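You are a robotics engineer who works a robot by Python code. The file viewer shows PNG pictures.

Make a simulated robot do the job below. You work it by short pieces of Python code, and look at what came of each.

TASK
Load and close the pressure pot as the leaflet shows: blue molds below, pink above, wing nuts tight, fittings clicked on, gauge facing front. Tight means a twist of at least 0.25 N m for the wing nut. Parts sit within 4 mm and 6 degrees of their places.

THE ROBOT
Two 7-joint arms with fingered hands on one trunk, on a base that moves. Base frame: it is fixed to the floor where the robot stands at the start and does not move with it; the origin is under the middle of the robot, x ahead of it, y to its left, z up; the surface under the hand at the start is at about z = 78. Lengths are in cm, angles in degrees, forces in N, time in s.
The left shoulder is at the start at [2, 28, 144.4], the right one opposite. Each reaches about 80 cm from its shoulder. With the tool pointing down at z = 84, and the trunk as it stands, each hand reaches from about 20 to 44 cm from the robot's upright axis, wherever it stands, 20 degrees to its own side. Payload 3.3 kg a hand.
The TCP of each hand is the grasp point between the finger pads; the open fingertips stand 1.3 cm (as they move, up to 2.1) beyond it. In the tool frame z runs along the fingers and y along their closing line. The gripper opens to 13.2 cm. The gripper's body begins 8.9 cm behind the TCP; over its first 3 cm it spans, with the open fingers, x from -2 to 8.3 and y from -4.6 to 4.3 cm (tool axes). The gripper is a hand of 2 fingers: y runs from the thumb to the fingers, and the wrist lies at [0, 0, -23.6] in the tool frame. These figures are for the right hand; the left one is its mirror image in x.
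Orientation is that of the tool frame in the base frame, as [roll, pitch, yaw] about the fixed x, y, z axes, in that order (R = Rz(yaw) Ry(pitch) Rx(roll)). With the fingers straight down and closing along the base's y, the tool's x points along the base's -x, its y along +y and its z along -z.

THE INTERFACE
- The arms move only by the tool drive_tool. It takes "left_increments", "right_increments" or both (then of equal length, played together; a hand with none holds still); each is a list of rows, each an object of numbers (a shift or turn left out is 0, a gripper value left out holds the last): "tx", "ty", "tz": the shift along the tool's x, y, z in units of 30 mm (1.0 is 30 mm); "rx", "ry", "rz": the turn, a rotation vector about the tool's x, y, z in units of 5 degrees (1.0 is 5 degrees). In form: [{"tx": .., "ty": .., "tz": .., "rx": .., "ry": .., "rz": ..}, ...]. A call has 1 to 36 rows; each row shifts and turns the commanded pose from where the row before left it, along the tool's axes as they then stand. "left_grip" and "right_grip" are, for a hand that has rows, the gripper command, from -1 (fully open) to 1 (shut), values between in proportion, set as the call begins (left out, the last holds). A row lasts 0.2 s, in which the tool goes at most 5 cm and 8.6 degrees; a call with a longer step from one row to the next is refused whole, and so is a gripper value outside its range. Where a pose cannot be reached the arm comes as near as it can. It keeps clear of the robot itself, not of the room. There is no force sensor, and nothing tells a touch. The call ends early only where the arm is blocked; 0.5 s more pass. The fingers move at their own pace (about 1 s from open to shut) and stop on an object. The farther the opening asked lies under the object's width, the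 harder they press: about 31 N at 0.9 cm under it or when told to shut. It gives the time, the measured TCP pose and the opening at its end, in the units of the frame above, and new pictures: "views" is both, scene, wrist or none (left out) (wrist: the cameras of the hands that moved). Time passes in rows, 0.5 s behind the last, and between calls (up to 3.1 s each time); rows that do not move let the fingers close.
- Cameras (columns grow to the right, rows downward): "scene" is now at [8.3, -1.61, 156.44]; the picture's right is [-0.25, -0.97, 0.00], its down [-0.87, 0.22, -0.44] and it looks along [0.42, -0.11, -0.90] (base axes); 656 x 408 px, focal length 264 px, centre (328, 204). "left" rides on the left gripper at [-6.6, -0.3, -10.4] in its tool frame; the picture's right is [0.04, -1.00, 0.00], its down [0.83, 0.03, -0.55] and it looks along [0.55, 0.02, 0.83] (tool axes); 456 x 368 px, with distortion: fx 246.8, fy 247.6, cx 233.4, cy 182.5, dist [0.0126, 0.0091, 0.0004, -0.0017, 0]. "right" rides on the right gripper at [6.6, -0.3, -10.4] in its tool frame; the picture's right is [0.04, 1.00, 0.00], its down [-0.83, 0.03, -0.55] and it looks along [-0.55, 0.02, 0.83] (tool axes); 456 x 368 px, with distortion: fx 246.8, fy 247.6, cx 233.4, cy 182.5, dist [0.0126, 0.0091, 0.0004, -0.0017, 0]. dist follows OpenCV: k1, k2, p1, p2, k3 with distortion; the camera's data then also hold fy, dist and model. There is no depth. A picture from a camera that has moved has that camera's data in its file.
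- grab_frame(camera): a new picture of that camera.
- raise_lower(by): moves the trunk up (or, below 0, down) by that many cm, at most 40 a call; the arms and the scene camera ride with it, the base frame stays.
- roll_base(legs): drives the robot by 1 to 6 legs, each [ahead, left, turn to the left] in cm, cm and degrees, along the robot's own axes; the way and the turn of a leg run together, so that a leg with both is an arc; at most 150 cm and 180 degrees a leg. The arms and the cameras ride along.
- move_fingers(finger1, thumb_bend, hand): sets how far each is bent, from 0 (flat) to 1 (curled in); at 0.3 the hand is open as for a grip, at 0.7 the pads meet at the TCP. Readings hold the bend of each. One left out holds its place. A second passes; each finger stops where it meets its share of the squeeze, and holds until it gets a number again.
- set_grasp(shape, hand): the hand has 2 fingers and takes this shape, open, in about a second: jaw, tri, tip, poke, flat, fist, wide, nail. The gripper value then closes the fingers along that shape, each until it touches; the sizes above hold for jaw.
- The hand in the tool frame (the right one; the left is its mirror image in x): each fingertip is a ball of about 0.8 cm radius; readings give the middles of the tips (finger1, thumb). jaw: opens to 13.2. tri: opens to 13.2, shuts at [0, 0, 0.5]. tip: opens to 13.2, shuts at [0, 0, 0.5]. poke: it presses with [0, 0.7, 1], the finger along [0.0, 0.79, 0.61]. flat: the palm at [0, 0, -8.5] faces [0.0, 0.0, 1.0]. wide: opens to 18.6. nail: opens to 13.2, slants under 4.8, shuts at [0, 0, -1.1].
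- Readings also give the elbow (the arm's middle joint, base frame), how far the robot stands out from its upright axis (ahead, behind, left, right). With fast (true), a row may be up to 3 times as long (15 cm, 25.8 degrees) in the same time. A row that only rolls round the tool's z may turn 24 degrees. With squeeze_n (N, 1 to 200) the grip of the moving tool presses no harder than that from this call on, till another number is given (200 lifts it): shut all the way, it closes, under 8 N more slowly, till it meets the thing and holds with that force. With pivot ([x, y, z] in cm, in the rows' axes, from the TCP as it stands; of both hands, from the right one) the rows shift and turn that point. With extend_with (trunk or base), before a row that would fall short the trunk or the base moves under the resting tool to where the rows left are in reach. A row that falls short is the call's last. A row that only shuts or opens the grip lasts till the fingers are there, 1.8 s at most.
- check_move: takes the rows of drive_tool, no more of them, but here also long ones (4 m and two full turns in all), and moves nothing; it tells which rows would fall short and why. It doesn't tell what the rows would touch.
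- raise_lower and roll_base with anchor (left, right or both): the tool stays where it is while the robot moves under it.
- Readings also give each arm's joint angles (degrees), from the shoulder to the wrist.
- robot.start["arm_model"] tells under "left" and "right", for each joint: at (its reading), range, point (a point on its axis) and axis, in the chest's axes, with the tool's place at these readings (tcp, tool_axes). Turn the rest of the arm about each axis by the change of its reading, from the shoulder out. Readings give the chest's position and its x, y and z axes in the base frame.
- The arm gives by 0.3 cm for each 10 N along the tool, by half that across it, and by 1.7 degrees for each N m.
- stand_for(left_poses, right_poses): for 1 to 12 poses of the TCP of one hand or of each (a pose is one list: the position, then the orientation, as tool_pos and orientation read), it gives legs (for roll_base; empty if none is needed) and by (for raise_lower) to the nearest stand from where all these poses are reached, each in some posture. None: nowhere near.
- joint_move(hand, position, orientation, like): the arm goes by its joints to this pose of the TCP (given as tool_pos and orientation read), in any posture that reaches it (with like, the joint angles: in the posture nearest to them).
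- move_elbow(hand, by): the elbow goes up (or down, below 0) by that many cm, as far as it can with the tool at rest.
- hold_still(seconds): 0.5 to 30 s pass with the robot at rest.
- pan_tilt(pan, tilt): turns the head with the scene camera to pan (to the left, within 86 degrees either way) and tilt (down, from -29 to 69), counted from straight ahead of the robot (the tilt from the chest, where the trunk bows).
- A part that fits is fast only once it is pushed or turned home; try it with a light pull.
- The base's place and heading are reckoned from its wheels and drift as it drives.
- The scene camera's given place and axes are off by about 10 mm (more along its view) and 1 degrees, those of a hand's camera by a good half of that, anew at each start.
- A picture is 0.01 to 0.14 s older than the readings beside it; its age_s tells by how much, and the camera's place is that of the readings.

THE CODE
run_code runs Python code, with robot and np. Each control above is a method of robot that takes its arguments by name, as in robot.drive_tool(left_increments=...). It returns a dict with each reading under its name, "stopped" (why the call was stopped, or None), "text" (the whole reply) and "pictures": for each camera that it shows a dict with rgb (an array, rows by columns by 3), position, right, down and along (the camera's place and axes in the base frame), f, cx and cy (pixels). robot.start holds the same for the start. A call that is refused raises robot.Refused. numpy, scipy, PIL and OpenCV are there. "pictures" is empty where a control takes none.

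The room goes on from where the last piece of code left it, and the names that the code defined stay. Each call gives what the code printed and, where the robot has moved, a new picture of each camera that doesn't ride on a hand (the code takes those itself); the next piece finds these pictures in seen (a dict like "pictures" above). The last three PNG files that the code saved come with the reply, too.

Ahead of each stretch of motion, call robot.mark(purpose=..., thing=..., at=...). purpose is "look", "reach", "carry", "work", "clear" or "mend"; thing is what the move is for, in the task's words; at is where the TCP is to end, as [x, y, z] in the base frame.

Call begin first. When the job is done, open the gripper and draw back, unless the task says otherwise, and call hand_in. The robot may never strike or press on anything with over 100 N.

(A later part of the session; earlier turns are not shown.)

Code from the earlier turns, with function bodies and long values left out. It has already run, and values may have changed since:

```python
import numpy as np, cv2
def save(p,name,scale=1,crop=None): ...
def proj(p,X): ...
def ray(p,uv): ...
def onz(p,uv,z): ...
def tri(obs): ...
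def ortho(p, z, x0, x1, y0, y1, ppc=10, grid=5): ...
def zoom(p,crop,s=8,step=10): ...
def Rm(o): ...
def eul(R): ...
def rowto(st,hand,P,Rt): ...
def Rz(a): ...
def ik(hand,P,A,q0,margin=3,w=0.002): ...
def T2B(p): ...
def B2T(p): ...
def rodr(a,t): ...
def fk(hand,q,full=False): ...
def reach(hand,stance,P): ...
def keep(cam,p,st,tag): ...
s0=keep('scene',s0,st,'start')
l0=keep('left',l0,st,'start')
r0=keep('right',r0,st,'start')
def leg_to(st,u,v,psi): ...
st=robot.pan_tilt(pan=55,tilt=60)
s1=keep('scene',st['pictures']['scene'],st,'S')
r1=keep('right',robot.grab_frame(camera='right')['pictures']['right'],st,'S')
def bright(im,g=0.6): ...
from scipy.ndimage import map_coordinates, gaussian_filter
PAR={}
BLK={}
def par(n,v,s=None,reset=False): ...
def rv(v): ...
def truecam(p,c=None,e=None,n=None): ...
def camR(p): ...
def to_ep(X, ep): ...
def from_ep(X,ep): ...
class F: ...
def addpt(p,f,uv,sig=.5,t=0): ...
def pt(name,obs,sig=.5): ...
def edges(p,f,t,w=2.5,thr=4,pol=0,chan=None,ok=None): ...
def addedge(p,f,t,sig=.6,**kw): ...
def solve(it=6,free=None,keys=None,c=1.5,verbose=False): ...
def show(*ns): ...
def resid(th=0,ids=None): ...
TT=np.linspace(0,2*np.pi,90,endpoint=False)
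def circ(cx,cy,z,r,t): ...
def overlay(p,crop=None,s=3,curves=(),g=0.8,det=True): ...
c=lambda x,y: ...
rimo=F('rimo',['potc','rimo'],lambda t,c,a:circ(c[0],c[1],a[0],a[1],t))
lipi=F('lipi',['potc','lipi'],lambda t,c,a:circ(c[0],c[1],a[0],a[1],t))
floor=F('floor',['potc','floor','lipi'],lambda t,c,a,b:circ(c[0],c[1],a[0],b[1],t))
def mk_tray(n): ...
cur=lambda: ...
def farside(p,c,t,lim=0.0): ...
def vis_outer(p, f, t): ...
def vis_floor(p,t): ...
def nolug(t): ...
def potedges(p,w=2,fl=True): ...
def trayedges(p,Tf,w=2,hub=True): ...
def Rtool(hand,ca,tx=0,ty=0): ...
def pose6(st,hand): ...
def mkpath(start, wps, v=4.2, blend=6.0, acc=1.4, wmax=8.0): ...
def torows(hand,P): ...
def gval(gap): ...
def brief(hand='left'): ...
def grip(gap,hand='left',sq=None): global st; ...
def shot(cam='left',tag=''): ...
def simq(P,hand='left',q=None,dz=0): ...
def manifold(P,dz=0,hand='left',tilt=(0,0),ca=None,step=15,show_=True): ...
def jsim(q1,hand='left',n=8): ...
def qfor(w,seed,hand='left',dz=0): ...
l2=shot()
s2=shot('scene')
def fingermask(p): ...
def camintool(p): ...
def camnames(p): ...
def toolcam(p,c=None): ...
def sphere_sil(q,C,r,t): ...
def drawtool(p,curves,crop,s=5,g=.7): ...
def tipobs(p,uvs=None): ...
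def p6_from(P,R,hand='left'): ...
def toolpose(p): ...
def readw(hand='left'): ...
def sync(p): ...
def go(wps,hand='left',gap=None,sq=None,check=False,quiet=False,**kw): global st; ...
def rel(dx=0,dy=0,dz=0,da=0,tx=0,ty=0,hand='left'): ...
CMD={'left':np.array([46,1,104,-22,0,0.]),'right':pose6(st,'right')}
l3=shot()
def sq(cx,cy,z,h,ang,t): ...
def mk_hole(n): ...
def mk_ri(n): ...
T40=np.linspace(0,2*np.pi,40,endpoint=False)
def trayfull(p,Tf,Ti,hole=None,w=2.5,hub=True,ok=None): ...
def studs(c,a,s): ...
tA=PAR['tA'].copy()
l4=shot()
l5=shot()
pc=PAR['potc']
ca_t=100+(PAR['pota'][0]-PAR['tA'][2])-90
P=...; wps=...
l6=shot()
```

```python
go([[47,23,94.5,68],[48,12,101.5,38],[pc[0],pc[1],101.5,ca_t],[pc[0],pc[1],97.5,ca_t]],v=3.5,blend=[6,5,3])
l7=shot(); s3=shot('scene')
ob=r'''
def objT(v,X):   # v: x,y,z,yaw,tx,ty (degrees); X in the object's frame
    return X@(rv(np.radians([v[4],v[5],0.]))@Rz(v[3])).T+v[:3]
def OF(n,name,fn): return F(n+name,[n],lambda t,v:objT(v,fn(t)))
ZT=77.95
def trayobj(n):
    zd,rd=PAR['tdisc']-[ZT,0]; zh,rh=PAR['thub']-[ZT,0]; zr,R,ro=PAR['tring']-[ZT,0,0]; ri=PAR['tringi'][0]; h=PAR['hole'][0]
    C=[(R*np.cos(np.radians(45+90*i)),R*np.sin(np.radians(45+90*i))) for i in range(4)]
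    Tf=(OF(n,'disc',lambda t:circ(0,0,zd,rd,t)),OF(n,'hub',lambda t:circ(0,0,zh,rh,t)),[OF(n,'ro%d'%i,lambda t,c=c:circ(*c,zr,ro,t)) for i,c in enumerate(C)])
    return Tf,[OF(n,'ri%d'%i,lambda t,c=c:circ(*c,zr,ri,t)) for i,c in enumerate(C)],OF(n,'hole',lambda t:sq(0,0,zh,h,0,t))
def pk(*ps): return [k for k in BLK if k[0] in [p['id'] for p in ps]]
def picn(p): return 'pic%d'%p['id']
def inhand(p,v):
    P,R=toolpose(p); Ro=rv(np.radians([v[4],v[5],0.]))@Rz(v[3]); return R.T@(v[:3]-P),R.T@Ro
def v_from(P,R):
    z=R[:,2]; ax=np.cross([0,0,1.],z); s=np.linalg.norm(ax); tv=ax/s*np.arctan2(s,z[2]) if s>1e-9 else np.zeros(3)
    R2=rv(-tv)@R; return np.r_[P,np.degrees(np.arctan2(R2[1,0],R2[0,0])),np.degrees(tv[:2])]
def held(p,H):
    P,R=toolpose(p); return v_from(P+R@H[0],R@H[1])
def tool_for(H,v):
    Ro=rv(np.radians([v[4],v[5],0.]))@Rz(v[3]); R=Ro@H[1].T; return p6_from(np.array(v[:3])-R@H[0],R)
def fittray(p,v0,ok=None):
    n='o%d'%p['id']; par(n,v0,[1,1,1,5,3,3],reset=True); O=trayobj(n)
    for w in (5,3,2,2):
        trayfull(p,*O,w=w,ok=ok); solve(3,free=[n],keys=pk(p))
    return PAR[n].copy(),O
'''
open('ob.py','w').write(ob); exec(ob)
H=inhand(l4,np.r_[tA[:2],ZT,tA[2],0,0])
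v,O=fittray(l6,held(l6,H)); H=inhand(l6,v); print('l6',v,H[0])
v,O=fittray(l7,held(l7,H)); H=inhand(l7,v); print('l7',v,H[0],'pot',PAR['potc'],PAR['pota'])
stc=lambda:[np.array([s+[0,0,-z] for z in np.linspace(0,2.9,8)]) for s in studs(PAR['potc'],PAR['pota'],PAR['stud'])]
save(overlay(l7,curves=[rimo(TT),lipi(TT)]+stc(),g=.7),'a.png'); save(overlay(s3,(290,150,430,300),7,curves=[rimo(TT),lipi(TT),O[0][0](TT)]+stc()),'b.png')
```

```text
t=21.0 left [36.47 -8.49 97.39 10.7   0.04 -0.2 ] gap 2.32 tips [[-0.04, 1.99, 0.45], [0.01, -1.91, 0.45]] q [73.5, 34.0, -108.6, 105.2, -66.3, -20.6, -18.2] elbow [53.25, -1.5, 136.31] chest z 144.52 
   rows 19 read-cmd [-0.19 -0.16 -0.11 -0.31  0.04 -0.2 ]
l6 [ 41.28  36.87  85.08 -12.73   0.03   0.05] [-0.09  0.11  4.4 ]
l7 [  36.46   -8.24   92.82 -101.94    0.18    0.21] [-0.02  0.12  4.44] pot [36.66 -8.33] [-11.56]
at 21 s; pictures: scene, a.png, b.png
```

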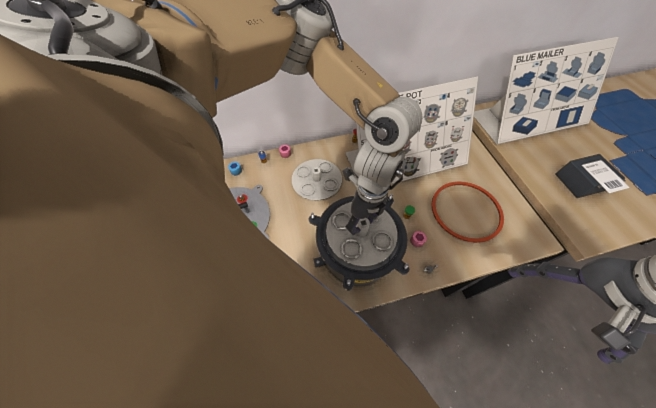

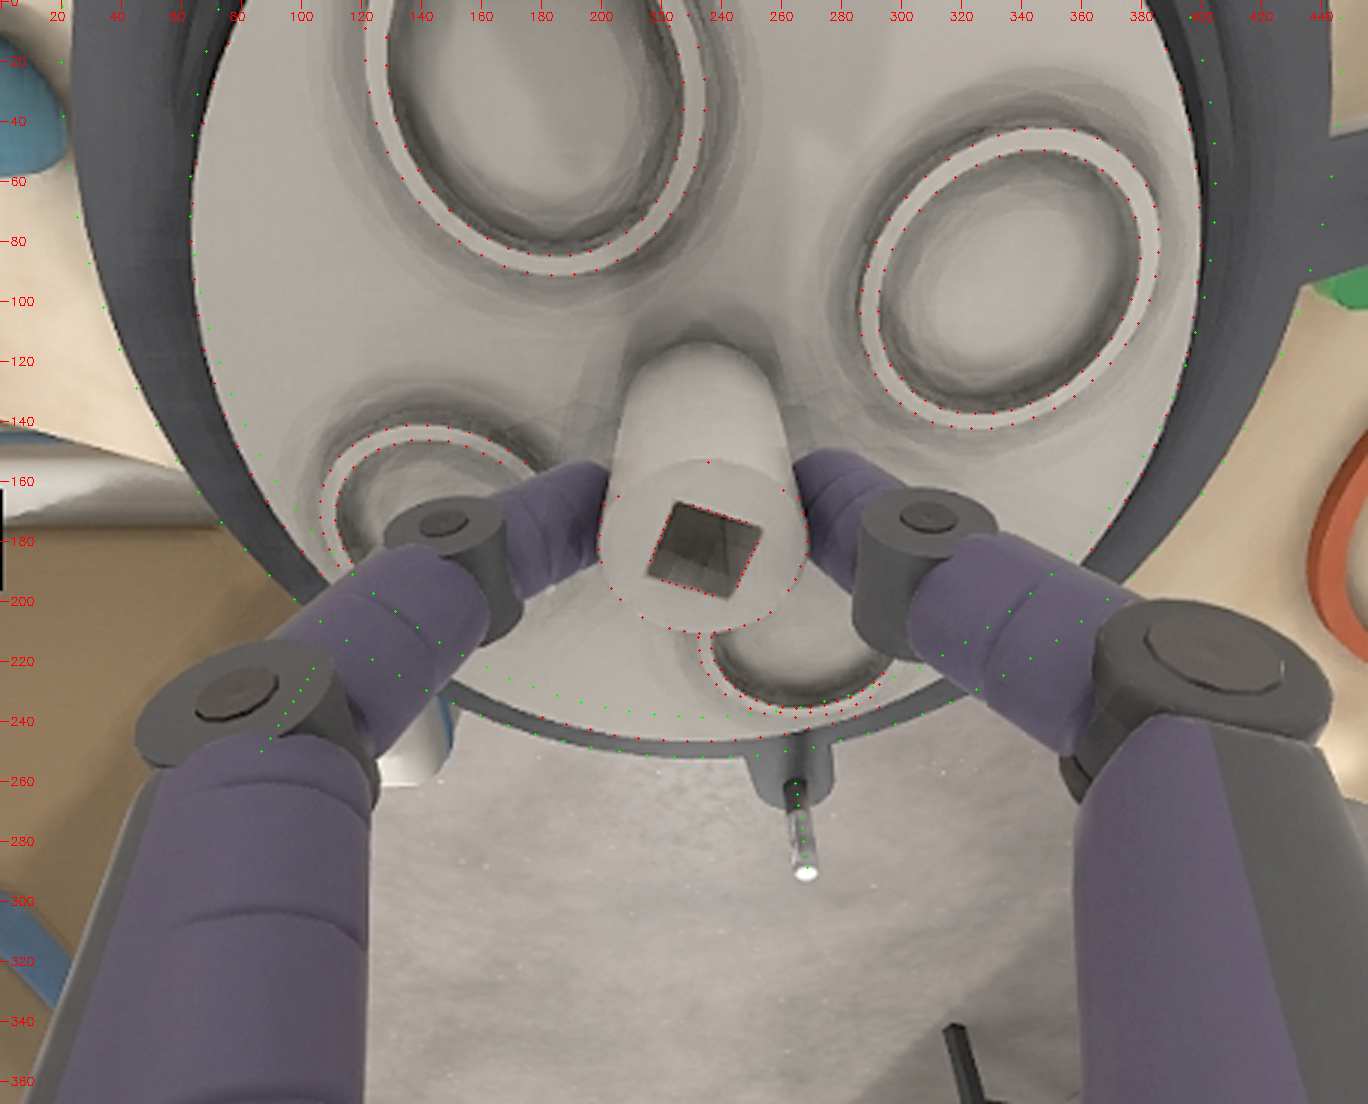

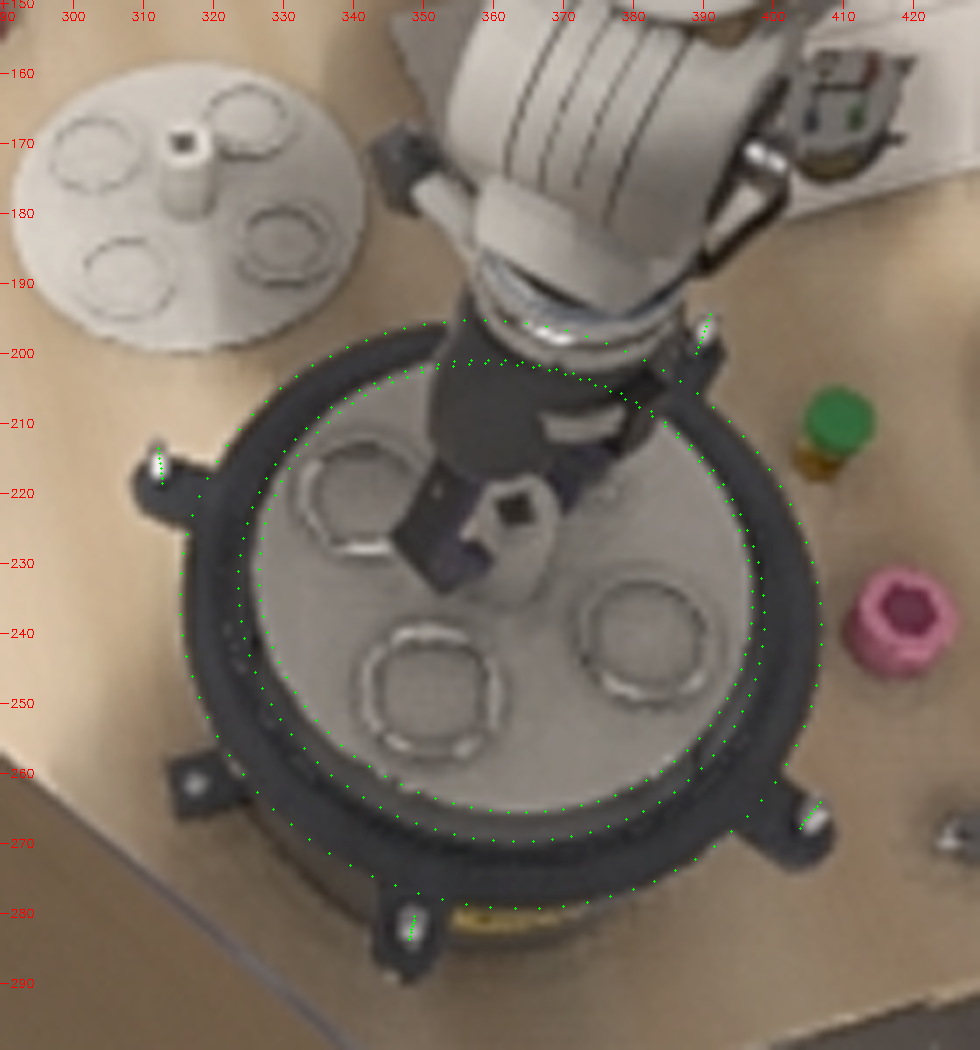

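```python
pt('sFR',[(l7,(268.2,290.6))],.4)
solve(3,free=[picn(l7),'o%d'%l7['id']],keys=pk(l7))
for w in (5,3,2):
    addedge(l7,rimo,nolug(vis_outer(l7,rimo,np.linspace(0,2*np.pi,200))),w=w,thr=8,pol=1); solve(3,free=[picn(l7),'o%d'%l7['id']],keys=pk(l7))
show(picn(l7),'o%d'%l7['id']); resid(0,[l7['id']])
potedges(s3,fl=False); BLK.pop((s3['id'],'lipi','e'),None)
solve(5); show('cam_l','po','stud','rimo','lipi',picn(l7),'o%d'%l7['id'])
print(p6_from(*toolpose(l7)),readw(),CMD['left'])
save(overlay(l7,curves=[rimo(TT),lipi(TT)]+stc(),g=.7),'a.png')
```

```text
pic12        [ 0.   -0.04 -0.15 -0.1  -0.01  0.02] +- [0.03 0.04 0.02 0.08 0.08 0.07]
o12          [  36.61   -8.23   92.91 -101.91    0.2     0.11] +- [0.02 0.02 0.01 0.1  0.09 0.1 ]
(12, 'o12disc', 'e') 48 med|r| 0.08 mean 0.03
(12, 'o12ro0', 'e') 40 med|r| 0.14 mean -0.05
(12, 'o12ro1', 'e') 26 med|r| 0.12 mean 0.05
(12, 'o12ro2', 'e') 18 med|r| 0.22 mean -0.22
(12, 'o12ro3', 'e') 18 med|r| 0.18 mean -0.09
(12, 'o12ri0', 'e') 40 med|r| 0.12 mean -0.01
(12, 'o12ri1', 'e') 26 med|r| 0.13 mean 0.12
(12, 'o12ri2', 'e') 17 med|r| 0.10 mean -0.10
(12, 'o12ri3', 'e') 18 med|r| 0.08 mean -0.06
(12, 'o12hub', 'e') 27 med|r| 0.30 mean -0.16
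(12, 'o12hole', 'e') 32 med|r| 0.13 mean -0.04
(12, 'sFR', '0') [ 0.04 -1.72]
(12, 'rimo', 'e') 72 med|r| 0.08 mean 0.03
cam_left     [-0.17  0.05  1.15  0.22 -0.19 -0.35] +- [0.03 0.02 0.05 0.06 0.08 0.09]
post         [36.6  -8.35 90.11] +- [0.05 0.05 0.1 ]
potc         [36.6  -8.35] +- [0.05 0.04]
rimo         [91.35 12.2 ] +- [0.07 0.03]
lipi         [91.82  9.97] +- [0.06 0.02]
pota         [-11.65] +- [0.15]
stud         [ 94.3   13.79  55.14 148.02] +- [0.07 0.04 0.15 0.16]
pic12        [-0.   -0.03 -0.09 -0.07 -0.01  0.01] +- [0.05 0.05 0.04 0.09 0.09 0.09]
o12          [  36.57   -8.24   92.88 -101.96    0.18    0.14] +- [0.05 0.04 0.06 0.15 0.1  0.11]
[36.54 -8.35 97.31 10.73  0.03 -0.24] [36.47 -8.49 97.39 10.7   0.04 -0.2 ] [36.66 -8.33 97.5  11.01  0.    0.  ]
at 21 s; pictures: a.png
```

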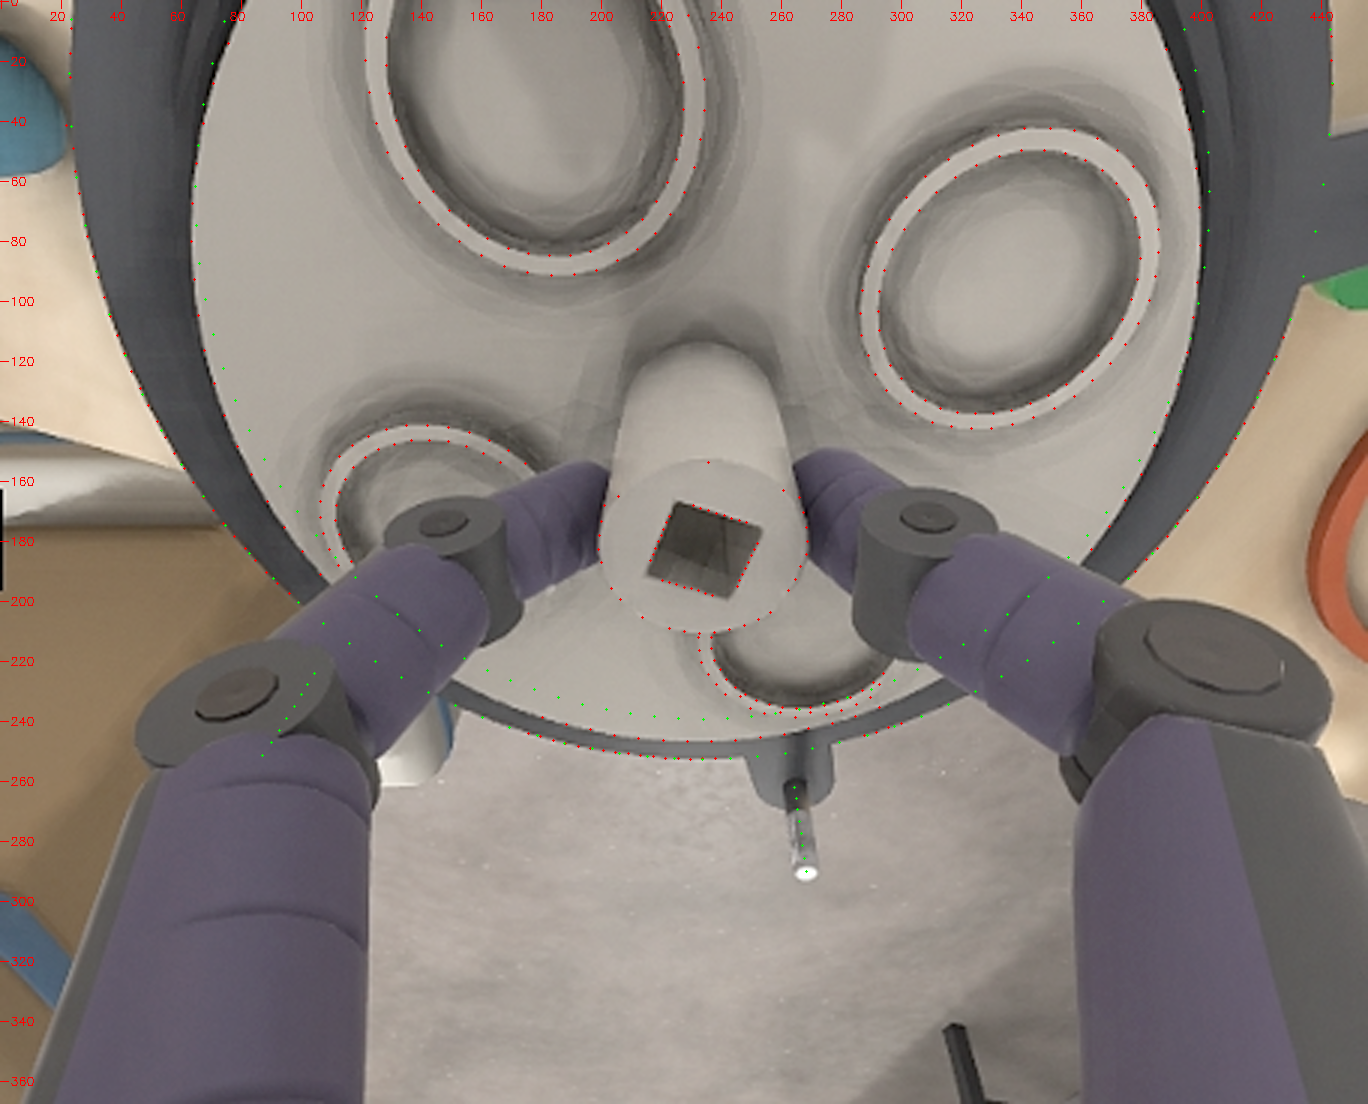

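```python
sync(l7); H=inhand(l7,PAR['o%d'%l7['id']]); pc=PAR['potc'].copy(); pa=PAR['pota'][0]
W=lambda z:tool_for(H,[pc[0],pc[1],z,pa-90,0,0])
print(W(91))
go([(W(91),1.5),(W(88),1.0)],blend=.5)
l8=shot(); v,O=fittray(l8,held(l8,H)); print(v,inhand(l8,v)[0],H[0])
save(overlay(l8,curves=[rimo(TT),lipi(TT)]+stc(),g=.7),'a.png')
```

```text
sync: seen-cmd [-0.12 -0.02 -0.19 -0.28  0.03 -0.24]  read-cmd [-0.19 -0.16 -0.11 -0.31  0.04 -0.2 ]
[36.57 -8.45 95.43 11.05 -0.15 -0.37]
t=22.5 left [36.35 -8.36 92.38 11.3  -0.35 -0.27] gap 0.25 tips [[0.02, 0.93, 0.54], [0.06, -1.0, 0.49]] q [67.0, 31.5, -110.4, 95.7, -58.9, -23.1, -25.3] elbow [52.04, -0.86, 133.32] chest z 144.52 
   rows 5 read-cmd [-0.22  0.09 -0.05  0.25 -0.2   0.1 ]
[  36.3    -8.23   88.36 -105.09   -2.26   -1.96] [0.1  0.38 4.19] [-0.03  0.11  4.43]
at 22 s; pictures: scene, a.png
```

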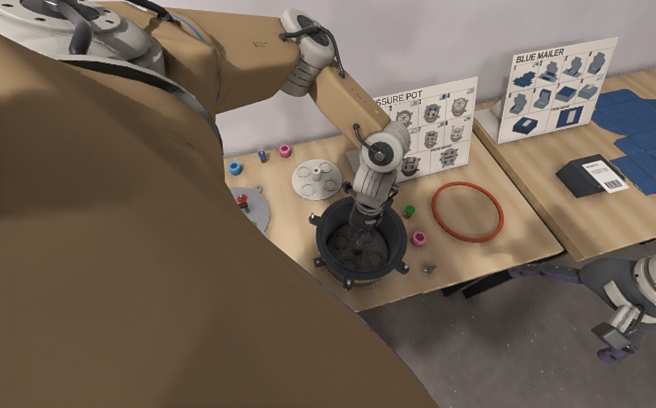

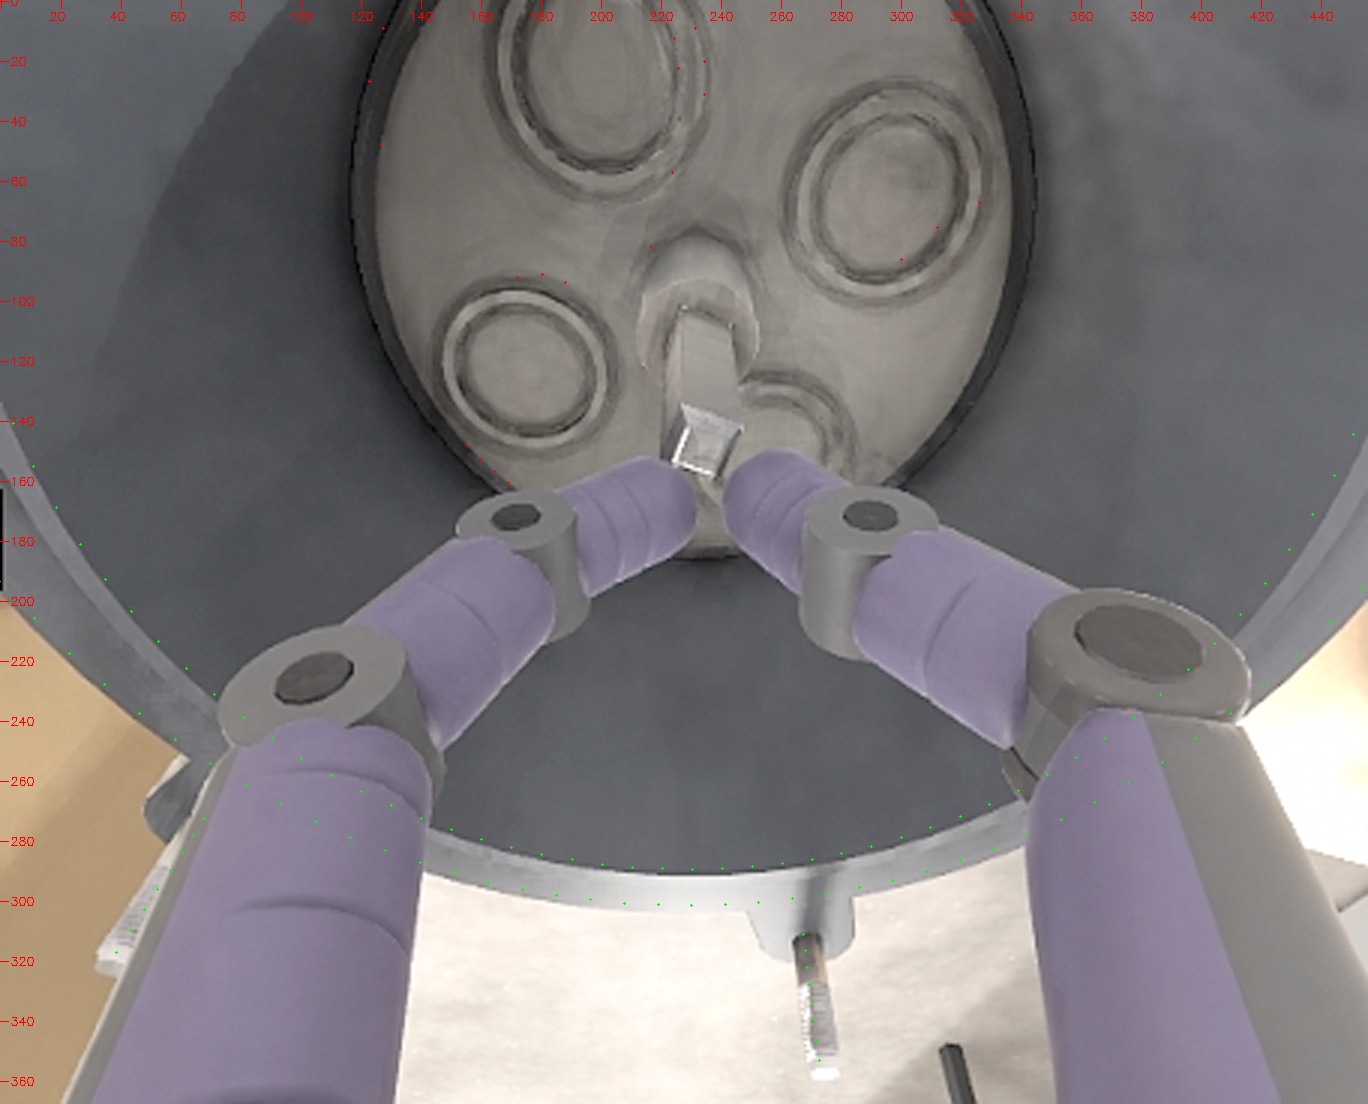

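```python
for k in pk(l8): BLK.pop(k)
pt('post',[(l8,(233.3,151.5))],.7); pt('sFR',[(l8,(274.4,357.3))],.7)
solve(3,free=[picn(l8)],keys=pk(l8))
for w in (4,2.5):
    addedge(l8,lipi,np.linspace(0,2*np.pi,200),w=w,thr=8,pol=1); addedge(l8,rimo,nolug(vis_outer(l8,rimo,np.linspace(0,2*np.pi,200))),w=w,thr=8,pol=1); solve(3,free=[picn(l8)],keys=pk(l8))
v,O=fittray(l8,np.r_[pc,78.67,pa-90,0,0]); print(v,pc,pa); solve(4); show('cam_l','po','floor','rimo','stud',picn(l8),'o%d'%l8['id'])
print(p6_from(*toolpose(l8)),readw(),CMD['left'])
save(overlay(l8,(100,0,360,200),5,curves=[O[0][0](TT),O[0][1](TT),floor(TT)],g=.7),'a.png')
```

```text
[  36.61   -8.34   78.89 -101.8    -0.02    0.25] [36.6  -8.35] -11.651181999289655
cam_left     [-0.18  0.04  1.15  0.23 -0.21 -0.35] +- [0.03 0.02 0.05 0.06 0.07 0.09]
post         [36.58 -8.38 90.23] +- [0.05 0.04 0.09]
potc         [36.6  -8.37] +- [0.04 0.04]
rimo         [91.41 12.19] +- [0.06 0.02]
floor        [78.7 10. ] +- [ 0.08 50.  ]
pota         [-11.65] +- [0.14]
stud         [ 94.37  13.78  55.11 148.01] +- [0.07 0.04 0.15 0.15]
pic14        [-0.06 -0.09  0.09 -0.02 -0.02 -0.03] +- [0.04 0.04 0.04 0.08 0.08 0.08]
o14          [  36.6    -8.36   78.92 -101.79   -0.05    0.32] +- [0.04 0.04 0.06 0.16 0.12 0.17]
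[36.48 -8.5  92.43 11.19 -0.29 -0.36] [36.35 -8.36 92.38 11.3  -0.35 -0.27] [36.57 -8.45 92.43 11.05 -0.15 -0.37]
at 22 s; pictures: a.png
```

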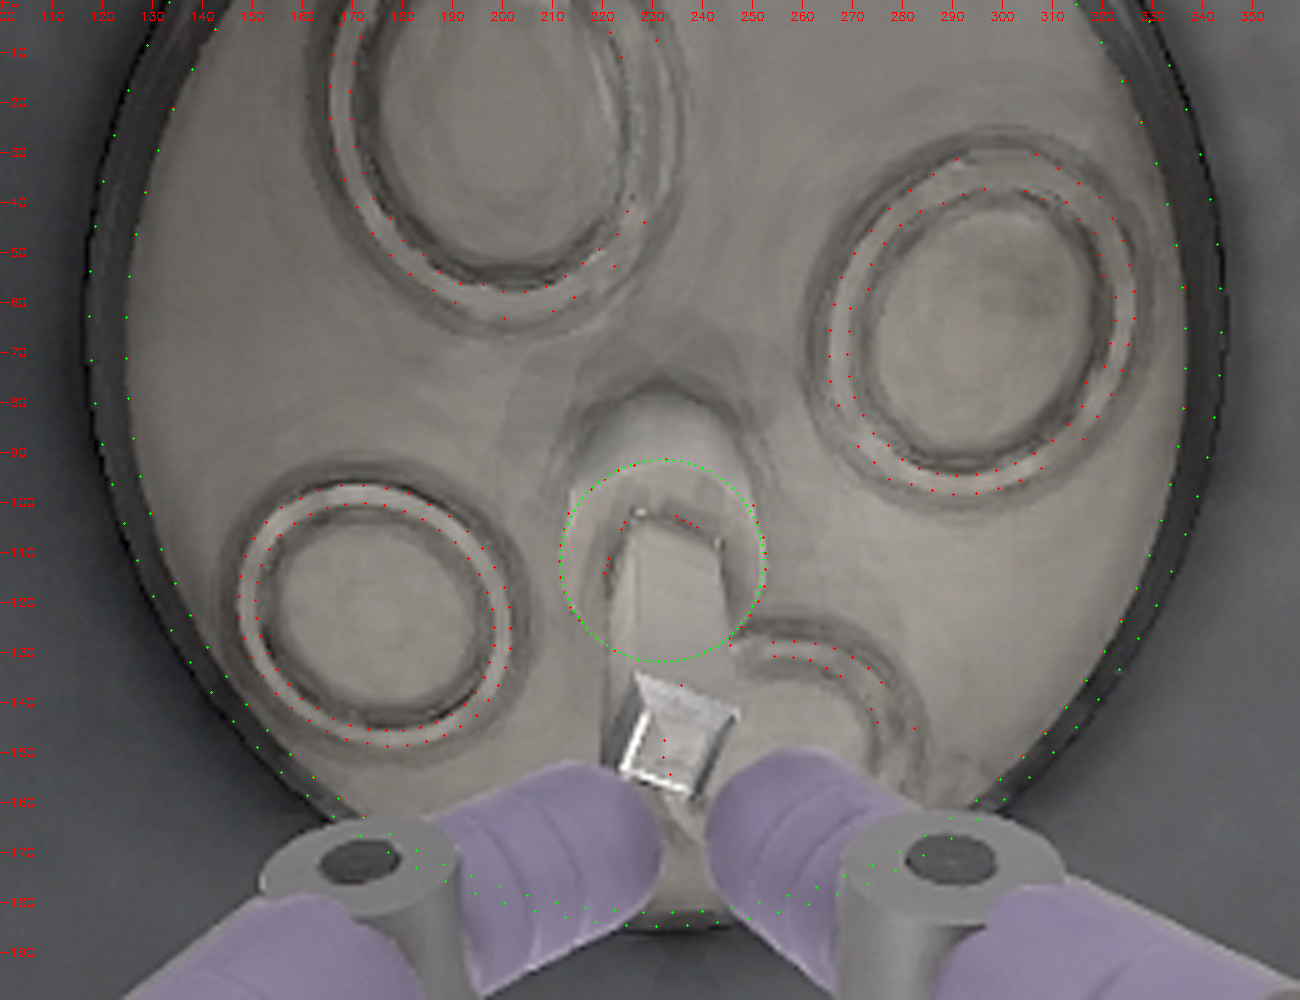

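```python
def onx(q,uv,x):
    d=ray(q,uv); return q['position']+d*((x-q['position'][0])/d[...,0])[...,None]
for p,g,uvs in [(l2,6,[(108,179),(39,243),(351,172.5),(446,225),(2,255),(75,226)]),(l4,4.5,[(124,177),(54,238),(336,172),(436,222),(19,250)]),(l5,2.3,[(147,174),(78,231),(310,173),(405,218),(45,243),(443,232)]),(l8,.25,[(171.7,172),(104.5,225.5),(290,171.5),(379,214),(73,235),(416,227)])]:
    for x in (-1.0,-1.2): print(g,x,onx(toolcam(p),np.array(uvs,float),x)[:,1:].round(1).tolist())
# mold
par('mold',[81.14,2.05]); par('b1',PAR['b1t'][:2])
def mk_mold(n):
    return F(n+'top',[n,'mold'],lambda t,c,a:circ(c[0],c[1],a[0],a[1],t)),F(n+'bot',[n,'mold','zt'],lambda t,c,a,z:circ(c[0],c[1],z[0],a[1],t))
par('zt',[77.95],.3)
def near_outer(p,f,t):
    q=truecam(p); X=f(t); n=np.stack([np.cos(t),np.sin(t)],1); d=q['position'][:2]-X[:,:2]; d/=np.linalg.norm(d,axis=1)[:,None]
    return (d*n).sum(1)
def moldedges(p,M,col,w=2.5,ok=None):
    ch=[-.6,0,.6] if col=='b' else [.5,-.9,.4]
    c=near_outer(p,M[0],T40); a=addedge(p,M[0],T40[c<-.1],w=w,thr=8,pol=-1,chan=ch,ok=ok)
    b=addedge(p,M[1],T40[c>.25],w=w,thr=8,pol=-1,chan=ch,sig=1,ok=ok); return a,b
M={'b1':mk_mold('b1')}
for it in range(3):
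    for p in [l0,l3,l4,l6,r0,s0]: moldedges(p,M['b1'],'b',2)
    solve(3)
show('mold','b1','zt','cam_l','tdisc')
def hexang(p,n,col,z=None):
    z=PAR['mold'][0] if z is None else z; c=PAR[n][:2]; a=np.radians(np.arange(0,360,3)); r=np.linspace(.9,1.7,17)
    X=np.stack([c[0]+r[None]*np.cos(a)[:,None],c[1]+r[None]*np.sin(a)[:,None],np.full((len(a),len(r)),z)],-1); uv=proj(truecam(p),X)
    g=map_coordinates(p['rgb'][...,1].astype(float),[uv[...,1],uv[...,0]],order=1).mean(1); h=(-g*np.exp(6j*a)).mean()
    return np.degrees(np.angle(h))/6,abs(h)
for p in [l0,l3,l4,r0]: print(hexang(p,'b1','b'))
for n,ps in [('b2t',[r0,s0]),('b3t',[r0,s0]),('b4t',[r0,s0,s1]),('p1t',[r1,s0,s1]),('p4t',[r0,s1])]: print(n,[np.round(hexang(p,n,'b',PAR[n][2]),1) for p in ps])
save(np.hstack([overlay(l4,(130,300,210,368),8,curves=[M['b1'][0](TT),M['b1'][1](TT)]),overlay(l0,(250,10,330,78),8,curves=[M['b1'][0](TT),M['b1'][1](TT)])]),'a.png')
```

```text
6 -1.0 [[4.9, -1.5], [5.4, -4.7], [-4.3, -1.7], [-5.7, -4.6], [6.1, -5.0], [4.8, -4.1]]
6 -1.2 [[4.7, -1.8], [5.2, -4.9], [-4.1, -2.1], [-5.4, -4.8], [5.9, -5.2], [4.6, -4.3]]
4.5 -1.0 [[4.3, -1.4], [5.1, -4.5], [-3.7, -1.7], [-5.5, -4.4], [5.8, -4.9]]
4.5 -1.2 [[4.1, -1.8], [4.9, -4.7], [-3.6, -2.0], [-5.3, -4.6], [5.6, -5.1]]
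2.3 -1.0 [[3.5, -1.3], [4.6, -4.3], [-2.8, -1.7], [-4.8, -4.2], [5.3, -4.7], [-5.4, -4.8]]
2.3 -1.2 [[3.3, -1.6], [4.4, -4.5], [-2.7, -2.0], [-4.6, -4.4], [5.0, -4.9], [-5.2, -5.0]]
0.25 -1.0 [[2.5, -1.2], [3.9, -4.1], [-2.1, -1.5], [-4.1, -4.0], [4.6, -4.4], [-4.9, -4.6]]
0.25 -1.2 [[2.4, -1.5], [3.7, -4.3], [-2.0, -1.8], [-4.0, -4.3], [4.4, -4.6], [-4.7, -4.8]]
cam_left     [-0.18  0.04  1.15  0.22 -0.21 -0.35] +- [0.03 0.02 0.05 0.06 0.07 0.08]
b1t          [37.48 14.99 81.12] +- [0.05 0.06 0.08]
tdisc        [78.39  9.16] +- [0.06 0.01]
mold         [81.16  2.04] +- [0.07 0.01]
b1           [37.46 14.97] +- [0.04 0.04]
zt           [78.08] +- [0.07]
(np.float64(-20.11609372582419), np.float64(5.530234776812398))
(np.float64(-21.356510623175083), np.float64(3.6388146236893686))
(np.float64(-20.82792639514088), np.float64(4.014232634958389))
(np.float64(-21.388439664675044), np.float64(4.074009504685537))
b2t [array([-27.6,   2.2]), array([-24.8,   2.1])]
b3t [array([-1.5,  1.2]), array([-4.1,  1.6])]
b4t [array([11.3,  0.6]), array([11.2,  1.8]), array([13.4,  1.4])]
p1t [array([-9.2,  1.3]), array([-9.2,  2.9]), array([-11.1,   1.8])]
p4t [array([27.2,  1.5]), array([20.3,  0.9])]
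at 22 s; pictures: a.png
```

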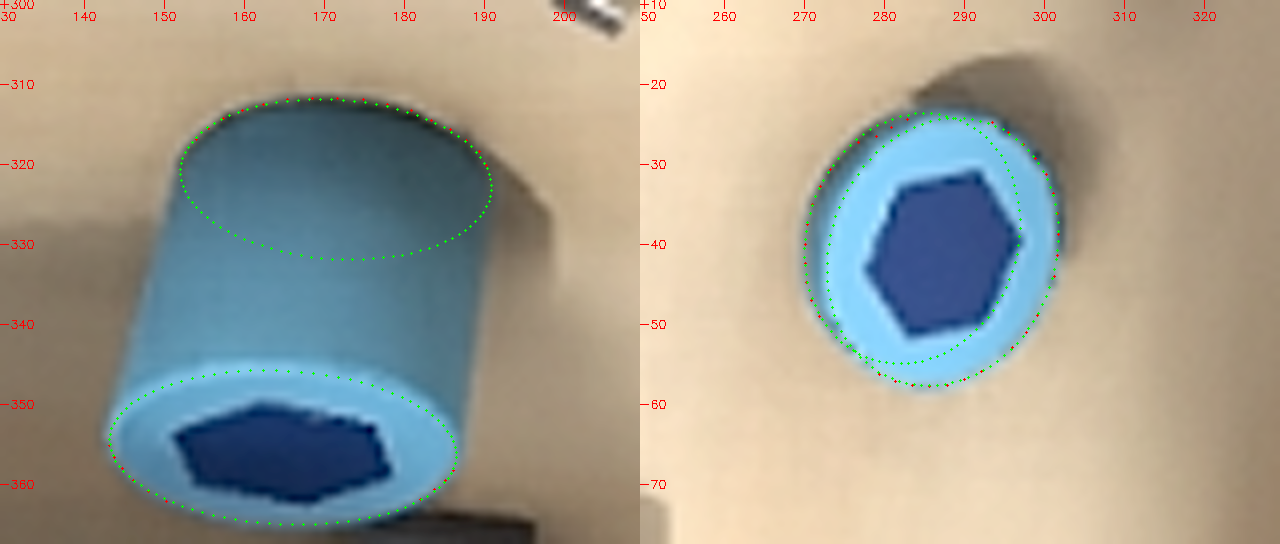

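```python
TA=float(PAR['pota'][0])
save(bright(zoom(s0,(105,85,195,225),9),.5),'a.png')
save(bright(zoom(s2,(335,60,520,200),7),.7),'b.png')
save(bright(zoom(s0,(340,65,530,185),7),.7),'c.png')
for n in ['potc','b1','tB','b2t','b3t','b4t','p4t','p1t','n1t','n2t']: print(n,PAR[n],B2T(np.r_[PAR[n][:2],0]))
print(B2T(onz(truecam(r0),np.array([(160,242),(350,277),(440,325.)]),78.05).T).T if False else [B2T(onz(truecam(r0),u,78.05)) for u in [(160,242),(350,277)]])
print([B2T(onz(truecam(l3),u,78.05)) for u in [(84.5,5),(83,170)]])
```

```text
potc [36.6  -8.37] [37.53 -0.81  0.  ]
b1 [37.46 14.97] [33.66 22.23  0.  ]
tB [ 67.42  -9.48 -12.95] [67.95  4.34  0.  ]
b2t [70.99 41.43 81.26] [61.16 54.92  0.  ]
b3t [88.53 24.48 80.92] [81.76 41.86  0.  ]
b4t [84.46 15.68 80.95] [79.55 32.41  0.  ]
p4t [84.21 -3.95 80.73] [83.27 13.15  0.  ]
p1t [ 30.97 -27.12  81.27] [ 35.81 -20.3    0.  ]
n1t [42.34 22.92 79.16] [36.84 31.    0.  ]
n2t [ 21.76 -24.57  79.19] [ 26.27 -19.67   0.  ]
[array([86.81, -6.16, 78.05]), array([86.48, 49.25, 78.05])]
[array([21.19, 47.68, 78.05]), array([21.21, 34.33, 78.05])]
at 22 s; pictures: a.png, b.png, c.png
```

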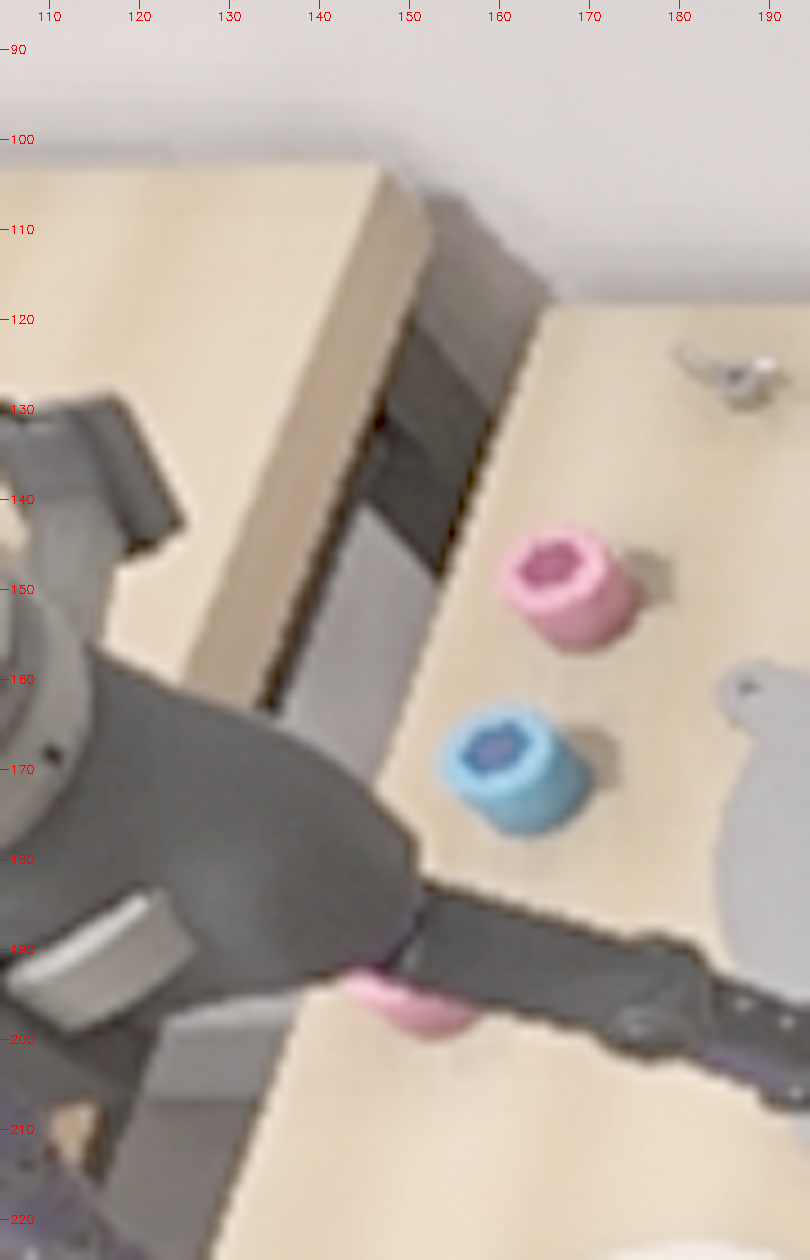

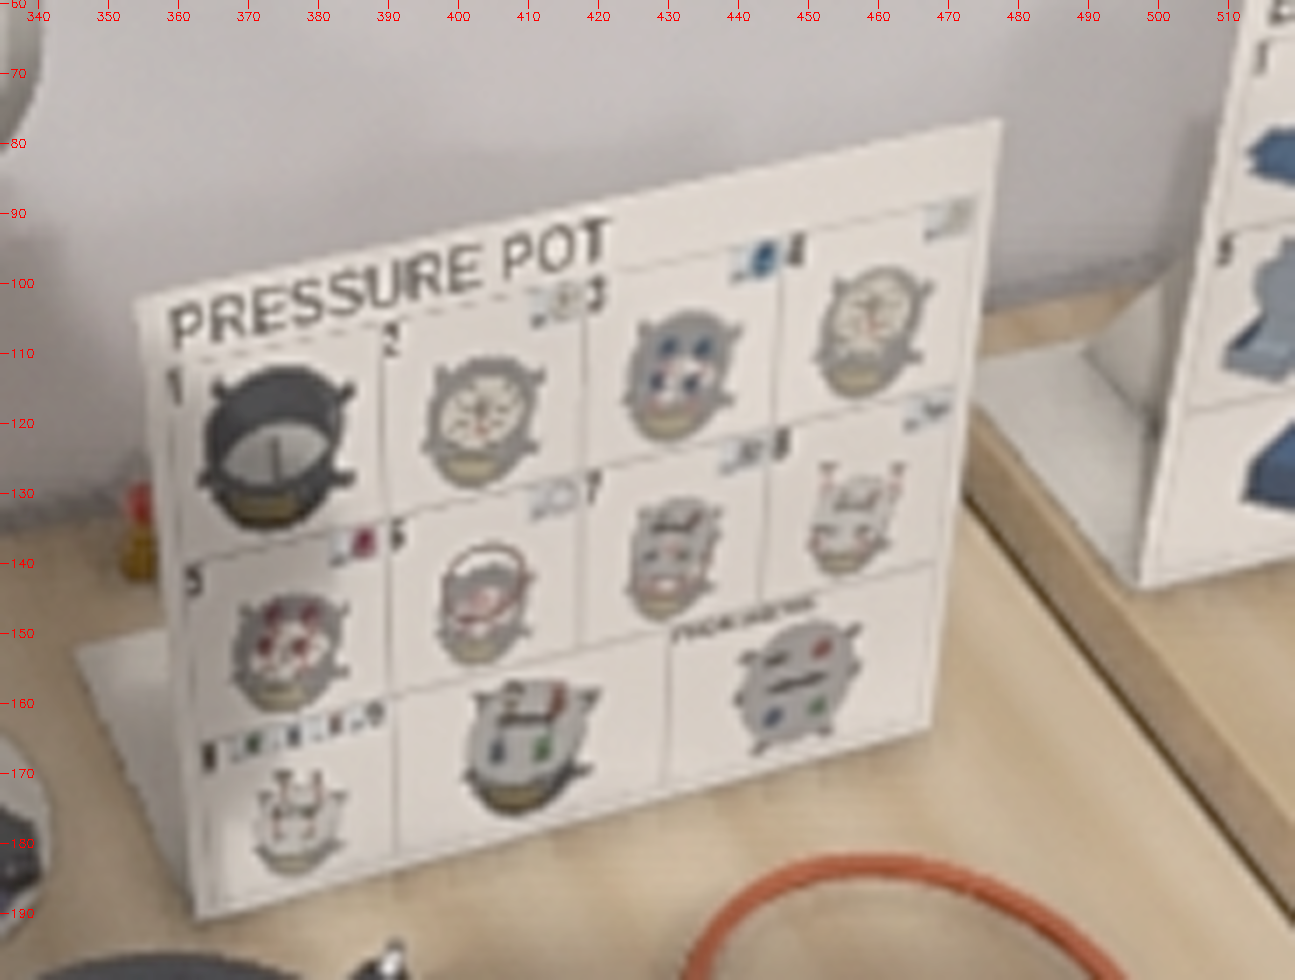

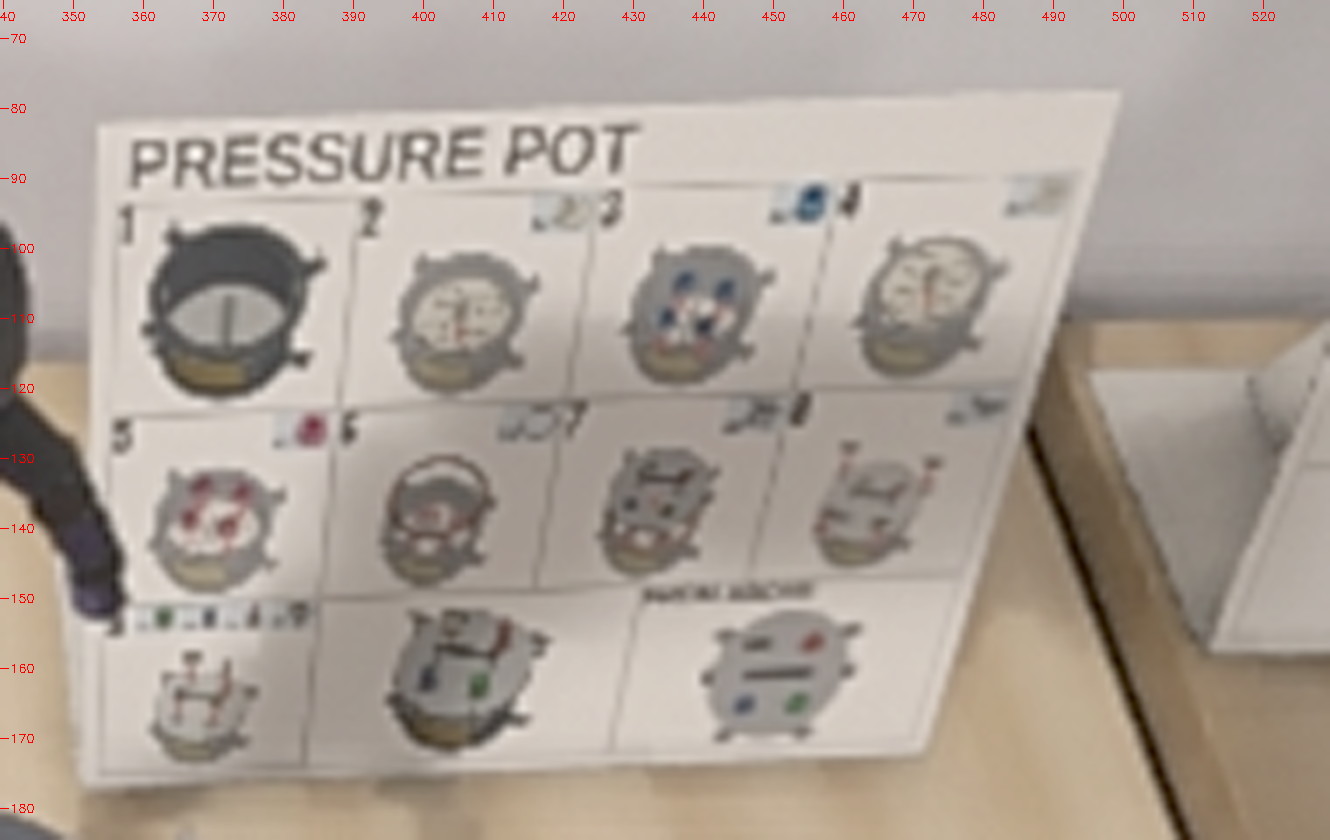

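```python
q0=truecam(s0); q2=truecam(s2)
print('skirting foot',B2T(onz(q0,(126,206.5),0)),'top',[B2T(onz(q0,(128,197),z)) for z in (6,8,10)])
LF={}
for n,a,b in [('TL',(353.3,82.3),(353.8,102.3)),('TR',(499.8,77.5),(477.7,76.5)),('BL',(351.5,177),(362.5,191)),('BR',(471.5,172),(467.5,163.5))]:
    obs=[(q0,a),(q2,b)]
    if n=='BL': obs.append((truecam(r0),(157,140.5)))
    X,r=tri(obs); LF[n]=X; print(n,X,B2T(X),r)
print('foot back-left',B2T(onz(q2,(345.3,152.5),78.3)),B2T(onz(truecam(r0),(151,212),78.3)))
print('red',B2T(onz(q2,(354.5,141),78.05)),onz(q2,(354.5,141),78.05))
print('blue fit',B2T(onz(q2,(263.5,160.5),78.05)),'green',B2T(onz(q2,(406,216),78.05)))
```

```text
skirting foot [ 87.96 129.86   0.  ] top [array([ 91.74, 125.74,   6.  ]), array([ 90.63, 124.05,   8.  ]), array([ 89.53, 122.35,  10.  ])]
TL [ 69.9  -24.12 104.31] [ 73.33  -9.51 104.31] [array([ 0. , -0.1]), array([0. , 0.1])]
TR [ 62.22 -65.22 104.67] [ 74.11 -51.31 104.67] [array([ 0., -0.]), array([-0.,  0.])]
BL [ 55.39 -21.86  77.6 ] [ 58.67 -10.22  77.6 ] [array([-0.2,  0. ]), array([0. , 0.1]), array([-0.4,  0.2])]
BR [ 47.42 -62.68  78.94] [ 59.1  -51.82  78.94] [array([-0.,  0.]), array([-0., -0.])]
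foot back-left [77.1 -9.5 78.3] [76.93 -9.36 78.3 ]
red [ 82.14 -14.96  78.05] [ 77.43 -31.24  78.05]
blue fit [81.86 21.81 78.05] green [ 45.02 -20.83  78.05]
at 22 s; pictures: none, as the robot has not moved
```

```python
sync(l8)
par('tP',[36.6,-8.36,-11.8],[.3,.3,2]); 
b=PAR['b1'].copy()
robot.mark(purpose='reach',thing='blue mold',at=[float(b[0]),float(b[1]),80.7])
wps=[[36.6,-7,98,3],[37.4,13,97,-45],[b[0],b[1],88,-60],([b[0],b[1],80.7,-60],2.2)]
P=go(wps,check=True,blend=[3,5,3]); print(np.round(simq(P)[::2]))
P2=mkpath(P[-1],[[b[0],b[1],99,-80],[41.4,-5.2,99,-143],[41.4,-5.2,82,-143]]); print(np.round(simq(P2,q=simq(P)[-1][4:11])[::3]))
```

```text
sync: seen-cmd [-0.09 -0.05  0.    0.14 -0.14  0.02]  read-cmd [-0.22  0.09 -0.05  0.25 -0.2   0.1 ]
15 rows; every row is in reach
[[  36.   -8.   92.   11.   67.   31. -111.   94.  -58.  -22.  -27.    0.    0.   52.   -1.  133.]
 [  37.   -8.   96.    6.   71.   34. -110.  103.  -63.  -22.  -26.    0.    0.   53.   -1.  135.]
 [  37.   -2.   98.   -8.   73.   39. -113.  118.  -65.  -27.  -30.    0.    0.   55.    0.  136.]
 [  37.    4.   97.  -23.   69.   42. -117.  129.  -65.  -37.  -39.    0.    0.   56.    2.  135.]
 [  37.   10.   97.  -38.   63.   43. -123.  136.  -65.  -50.  -50.    0.    0.   57.    4.  133.]
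 [  37.   14.   92.  -53.   52.   48. -127.  128.  -40.  -57.  -90.    0.    0.   58.    8.  130.]
 [  37.   15.   86.  -60.   46.   43. -134.  113.  -19.  -52. -112.    0.    0.   56.    8.  127.]
 [  37.   15.   82.  -60.   42.   38. -134.  102.  -13.  -47. -115.    0.    0.   54.    9.  125.]]
[[  37.   15.   81.  -60.   41.   37. -134.   99.  -12.  -46. -115.    0.    0.   54.    9.  125.]
 [  37.   15.   88.  -68.   50.   44. -136.  119.  -22.  -55. -115.    0.    0.   57.    7.  129.]
 [  38.   13.   99.  -86.   74.   37. -144.  141.  -49.  -55.  -95.    0.    0.   55.    0.  136.]
 [  39.    6.   99. -110.   85.   40. -140.  134.  -49.  -37. -126.    0.    0.   56.    0.  140.]
 [  41.   -2.   99. -133.   91.   39. -138.  121.  -46.  -22. -158.    0.    0.   56.   -1.  143.]
 [  41.   -5.   89. -143.   79.   24. -144.   97.  -35.  -18. -169.    1.    4.   50.   -4.  137.]
 [  41.   -5.   82. -143.   67.   17. -144.   80.  -31.  -16. -169.    2.    6.   46.   -3.  131.]]
at 22 s; pictures: scene
```

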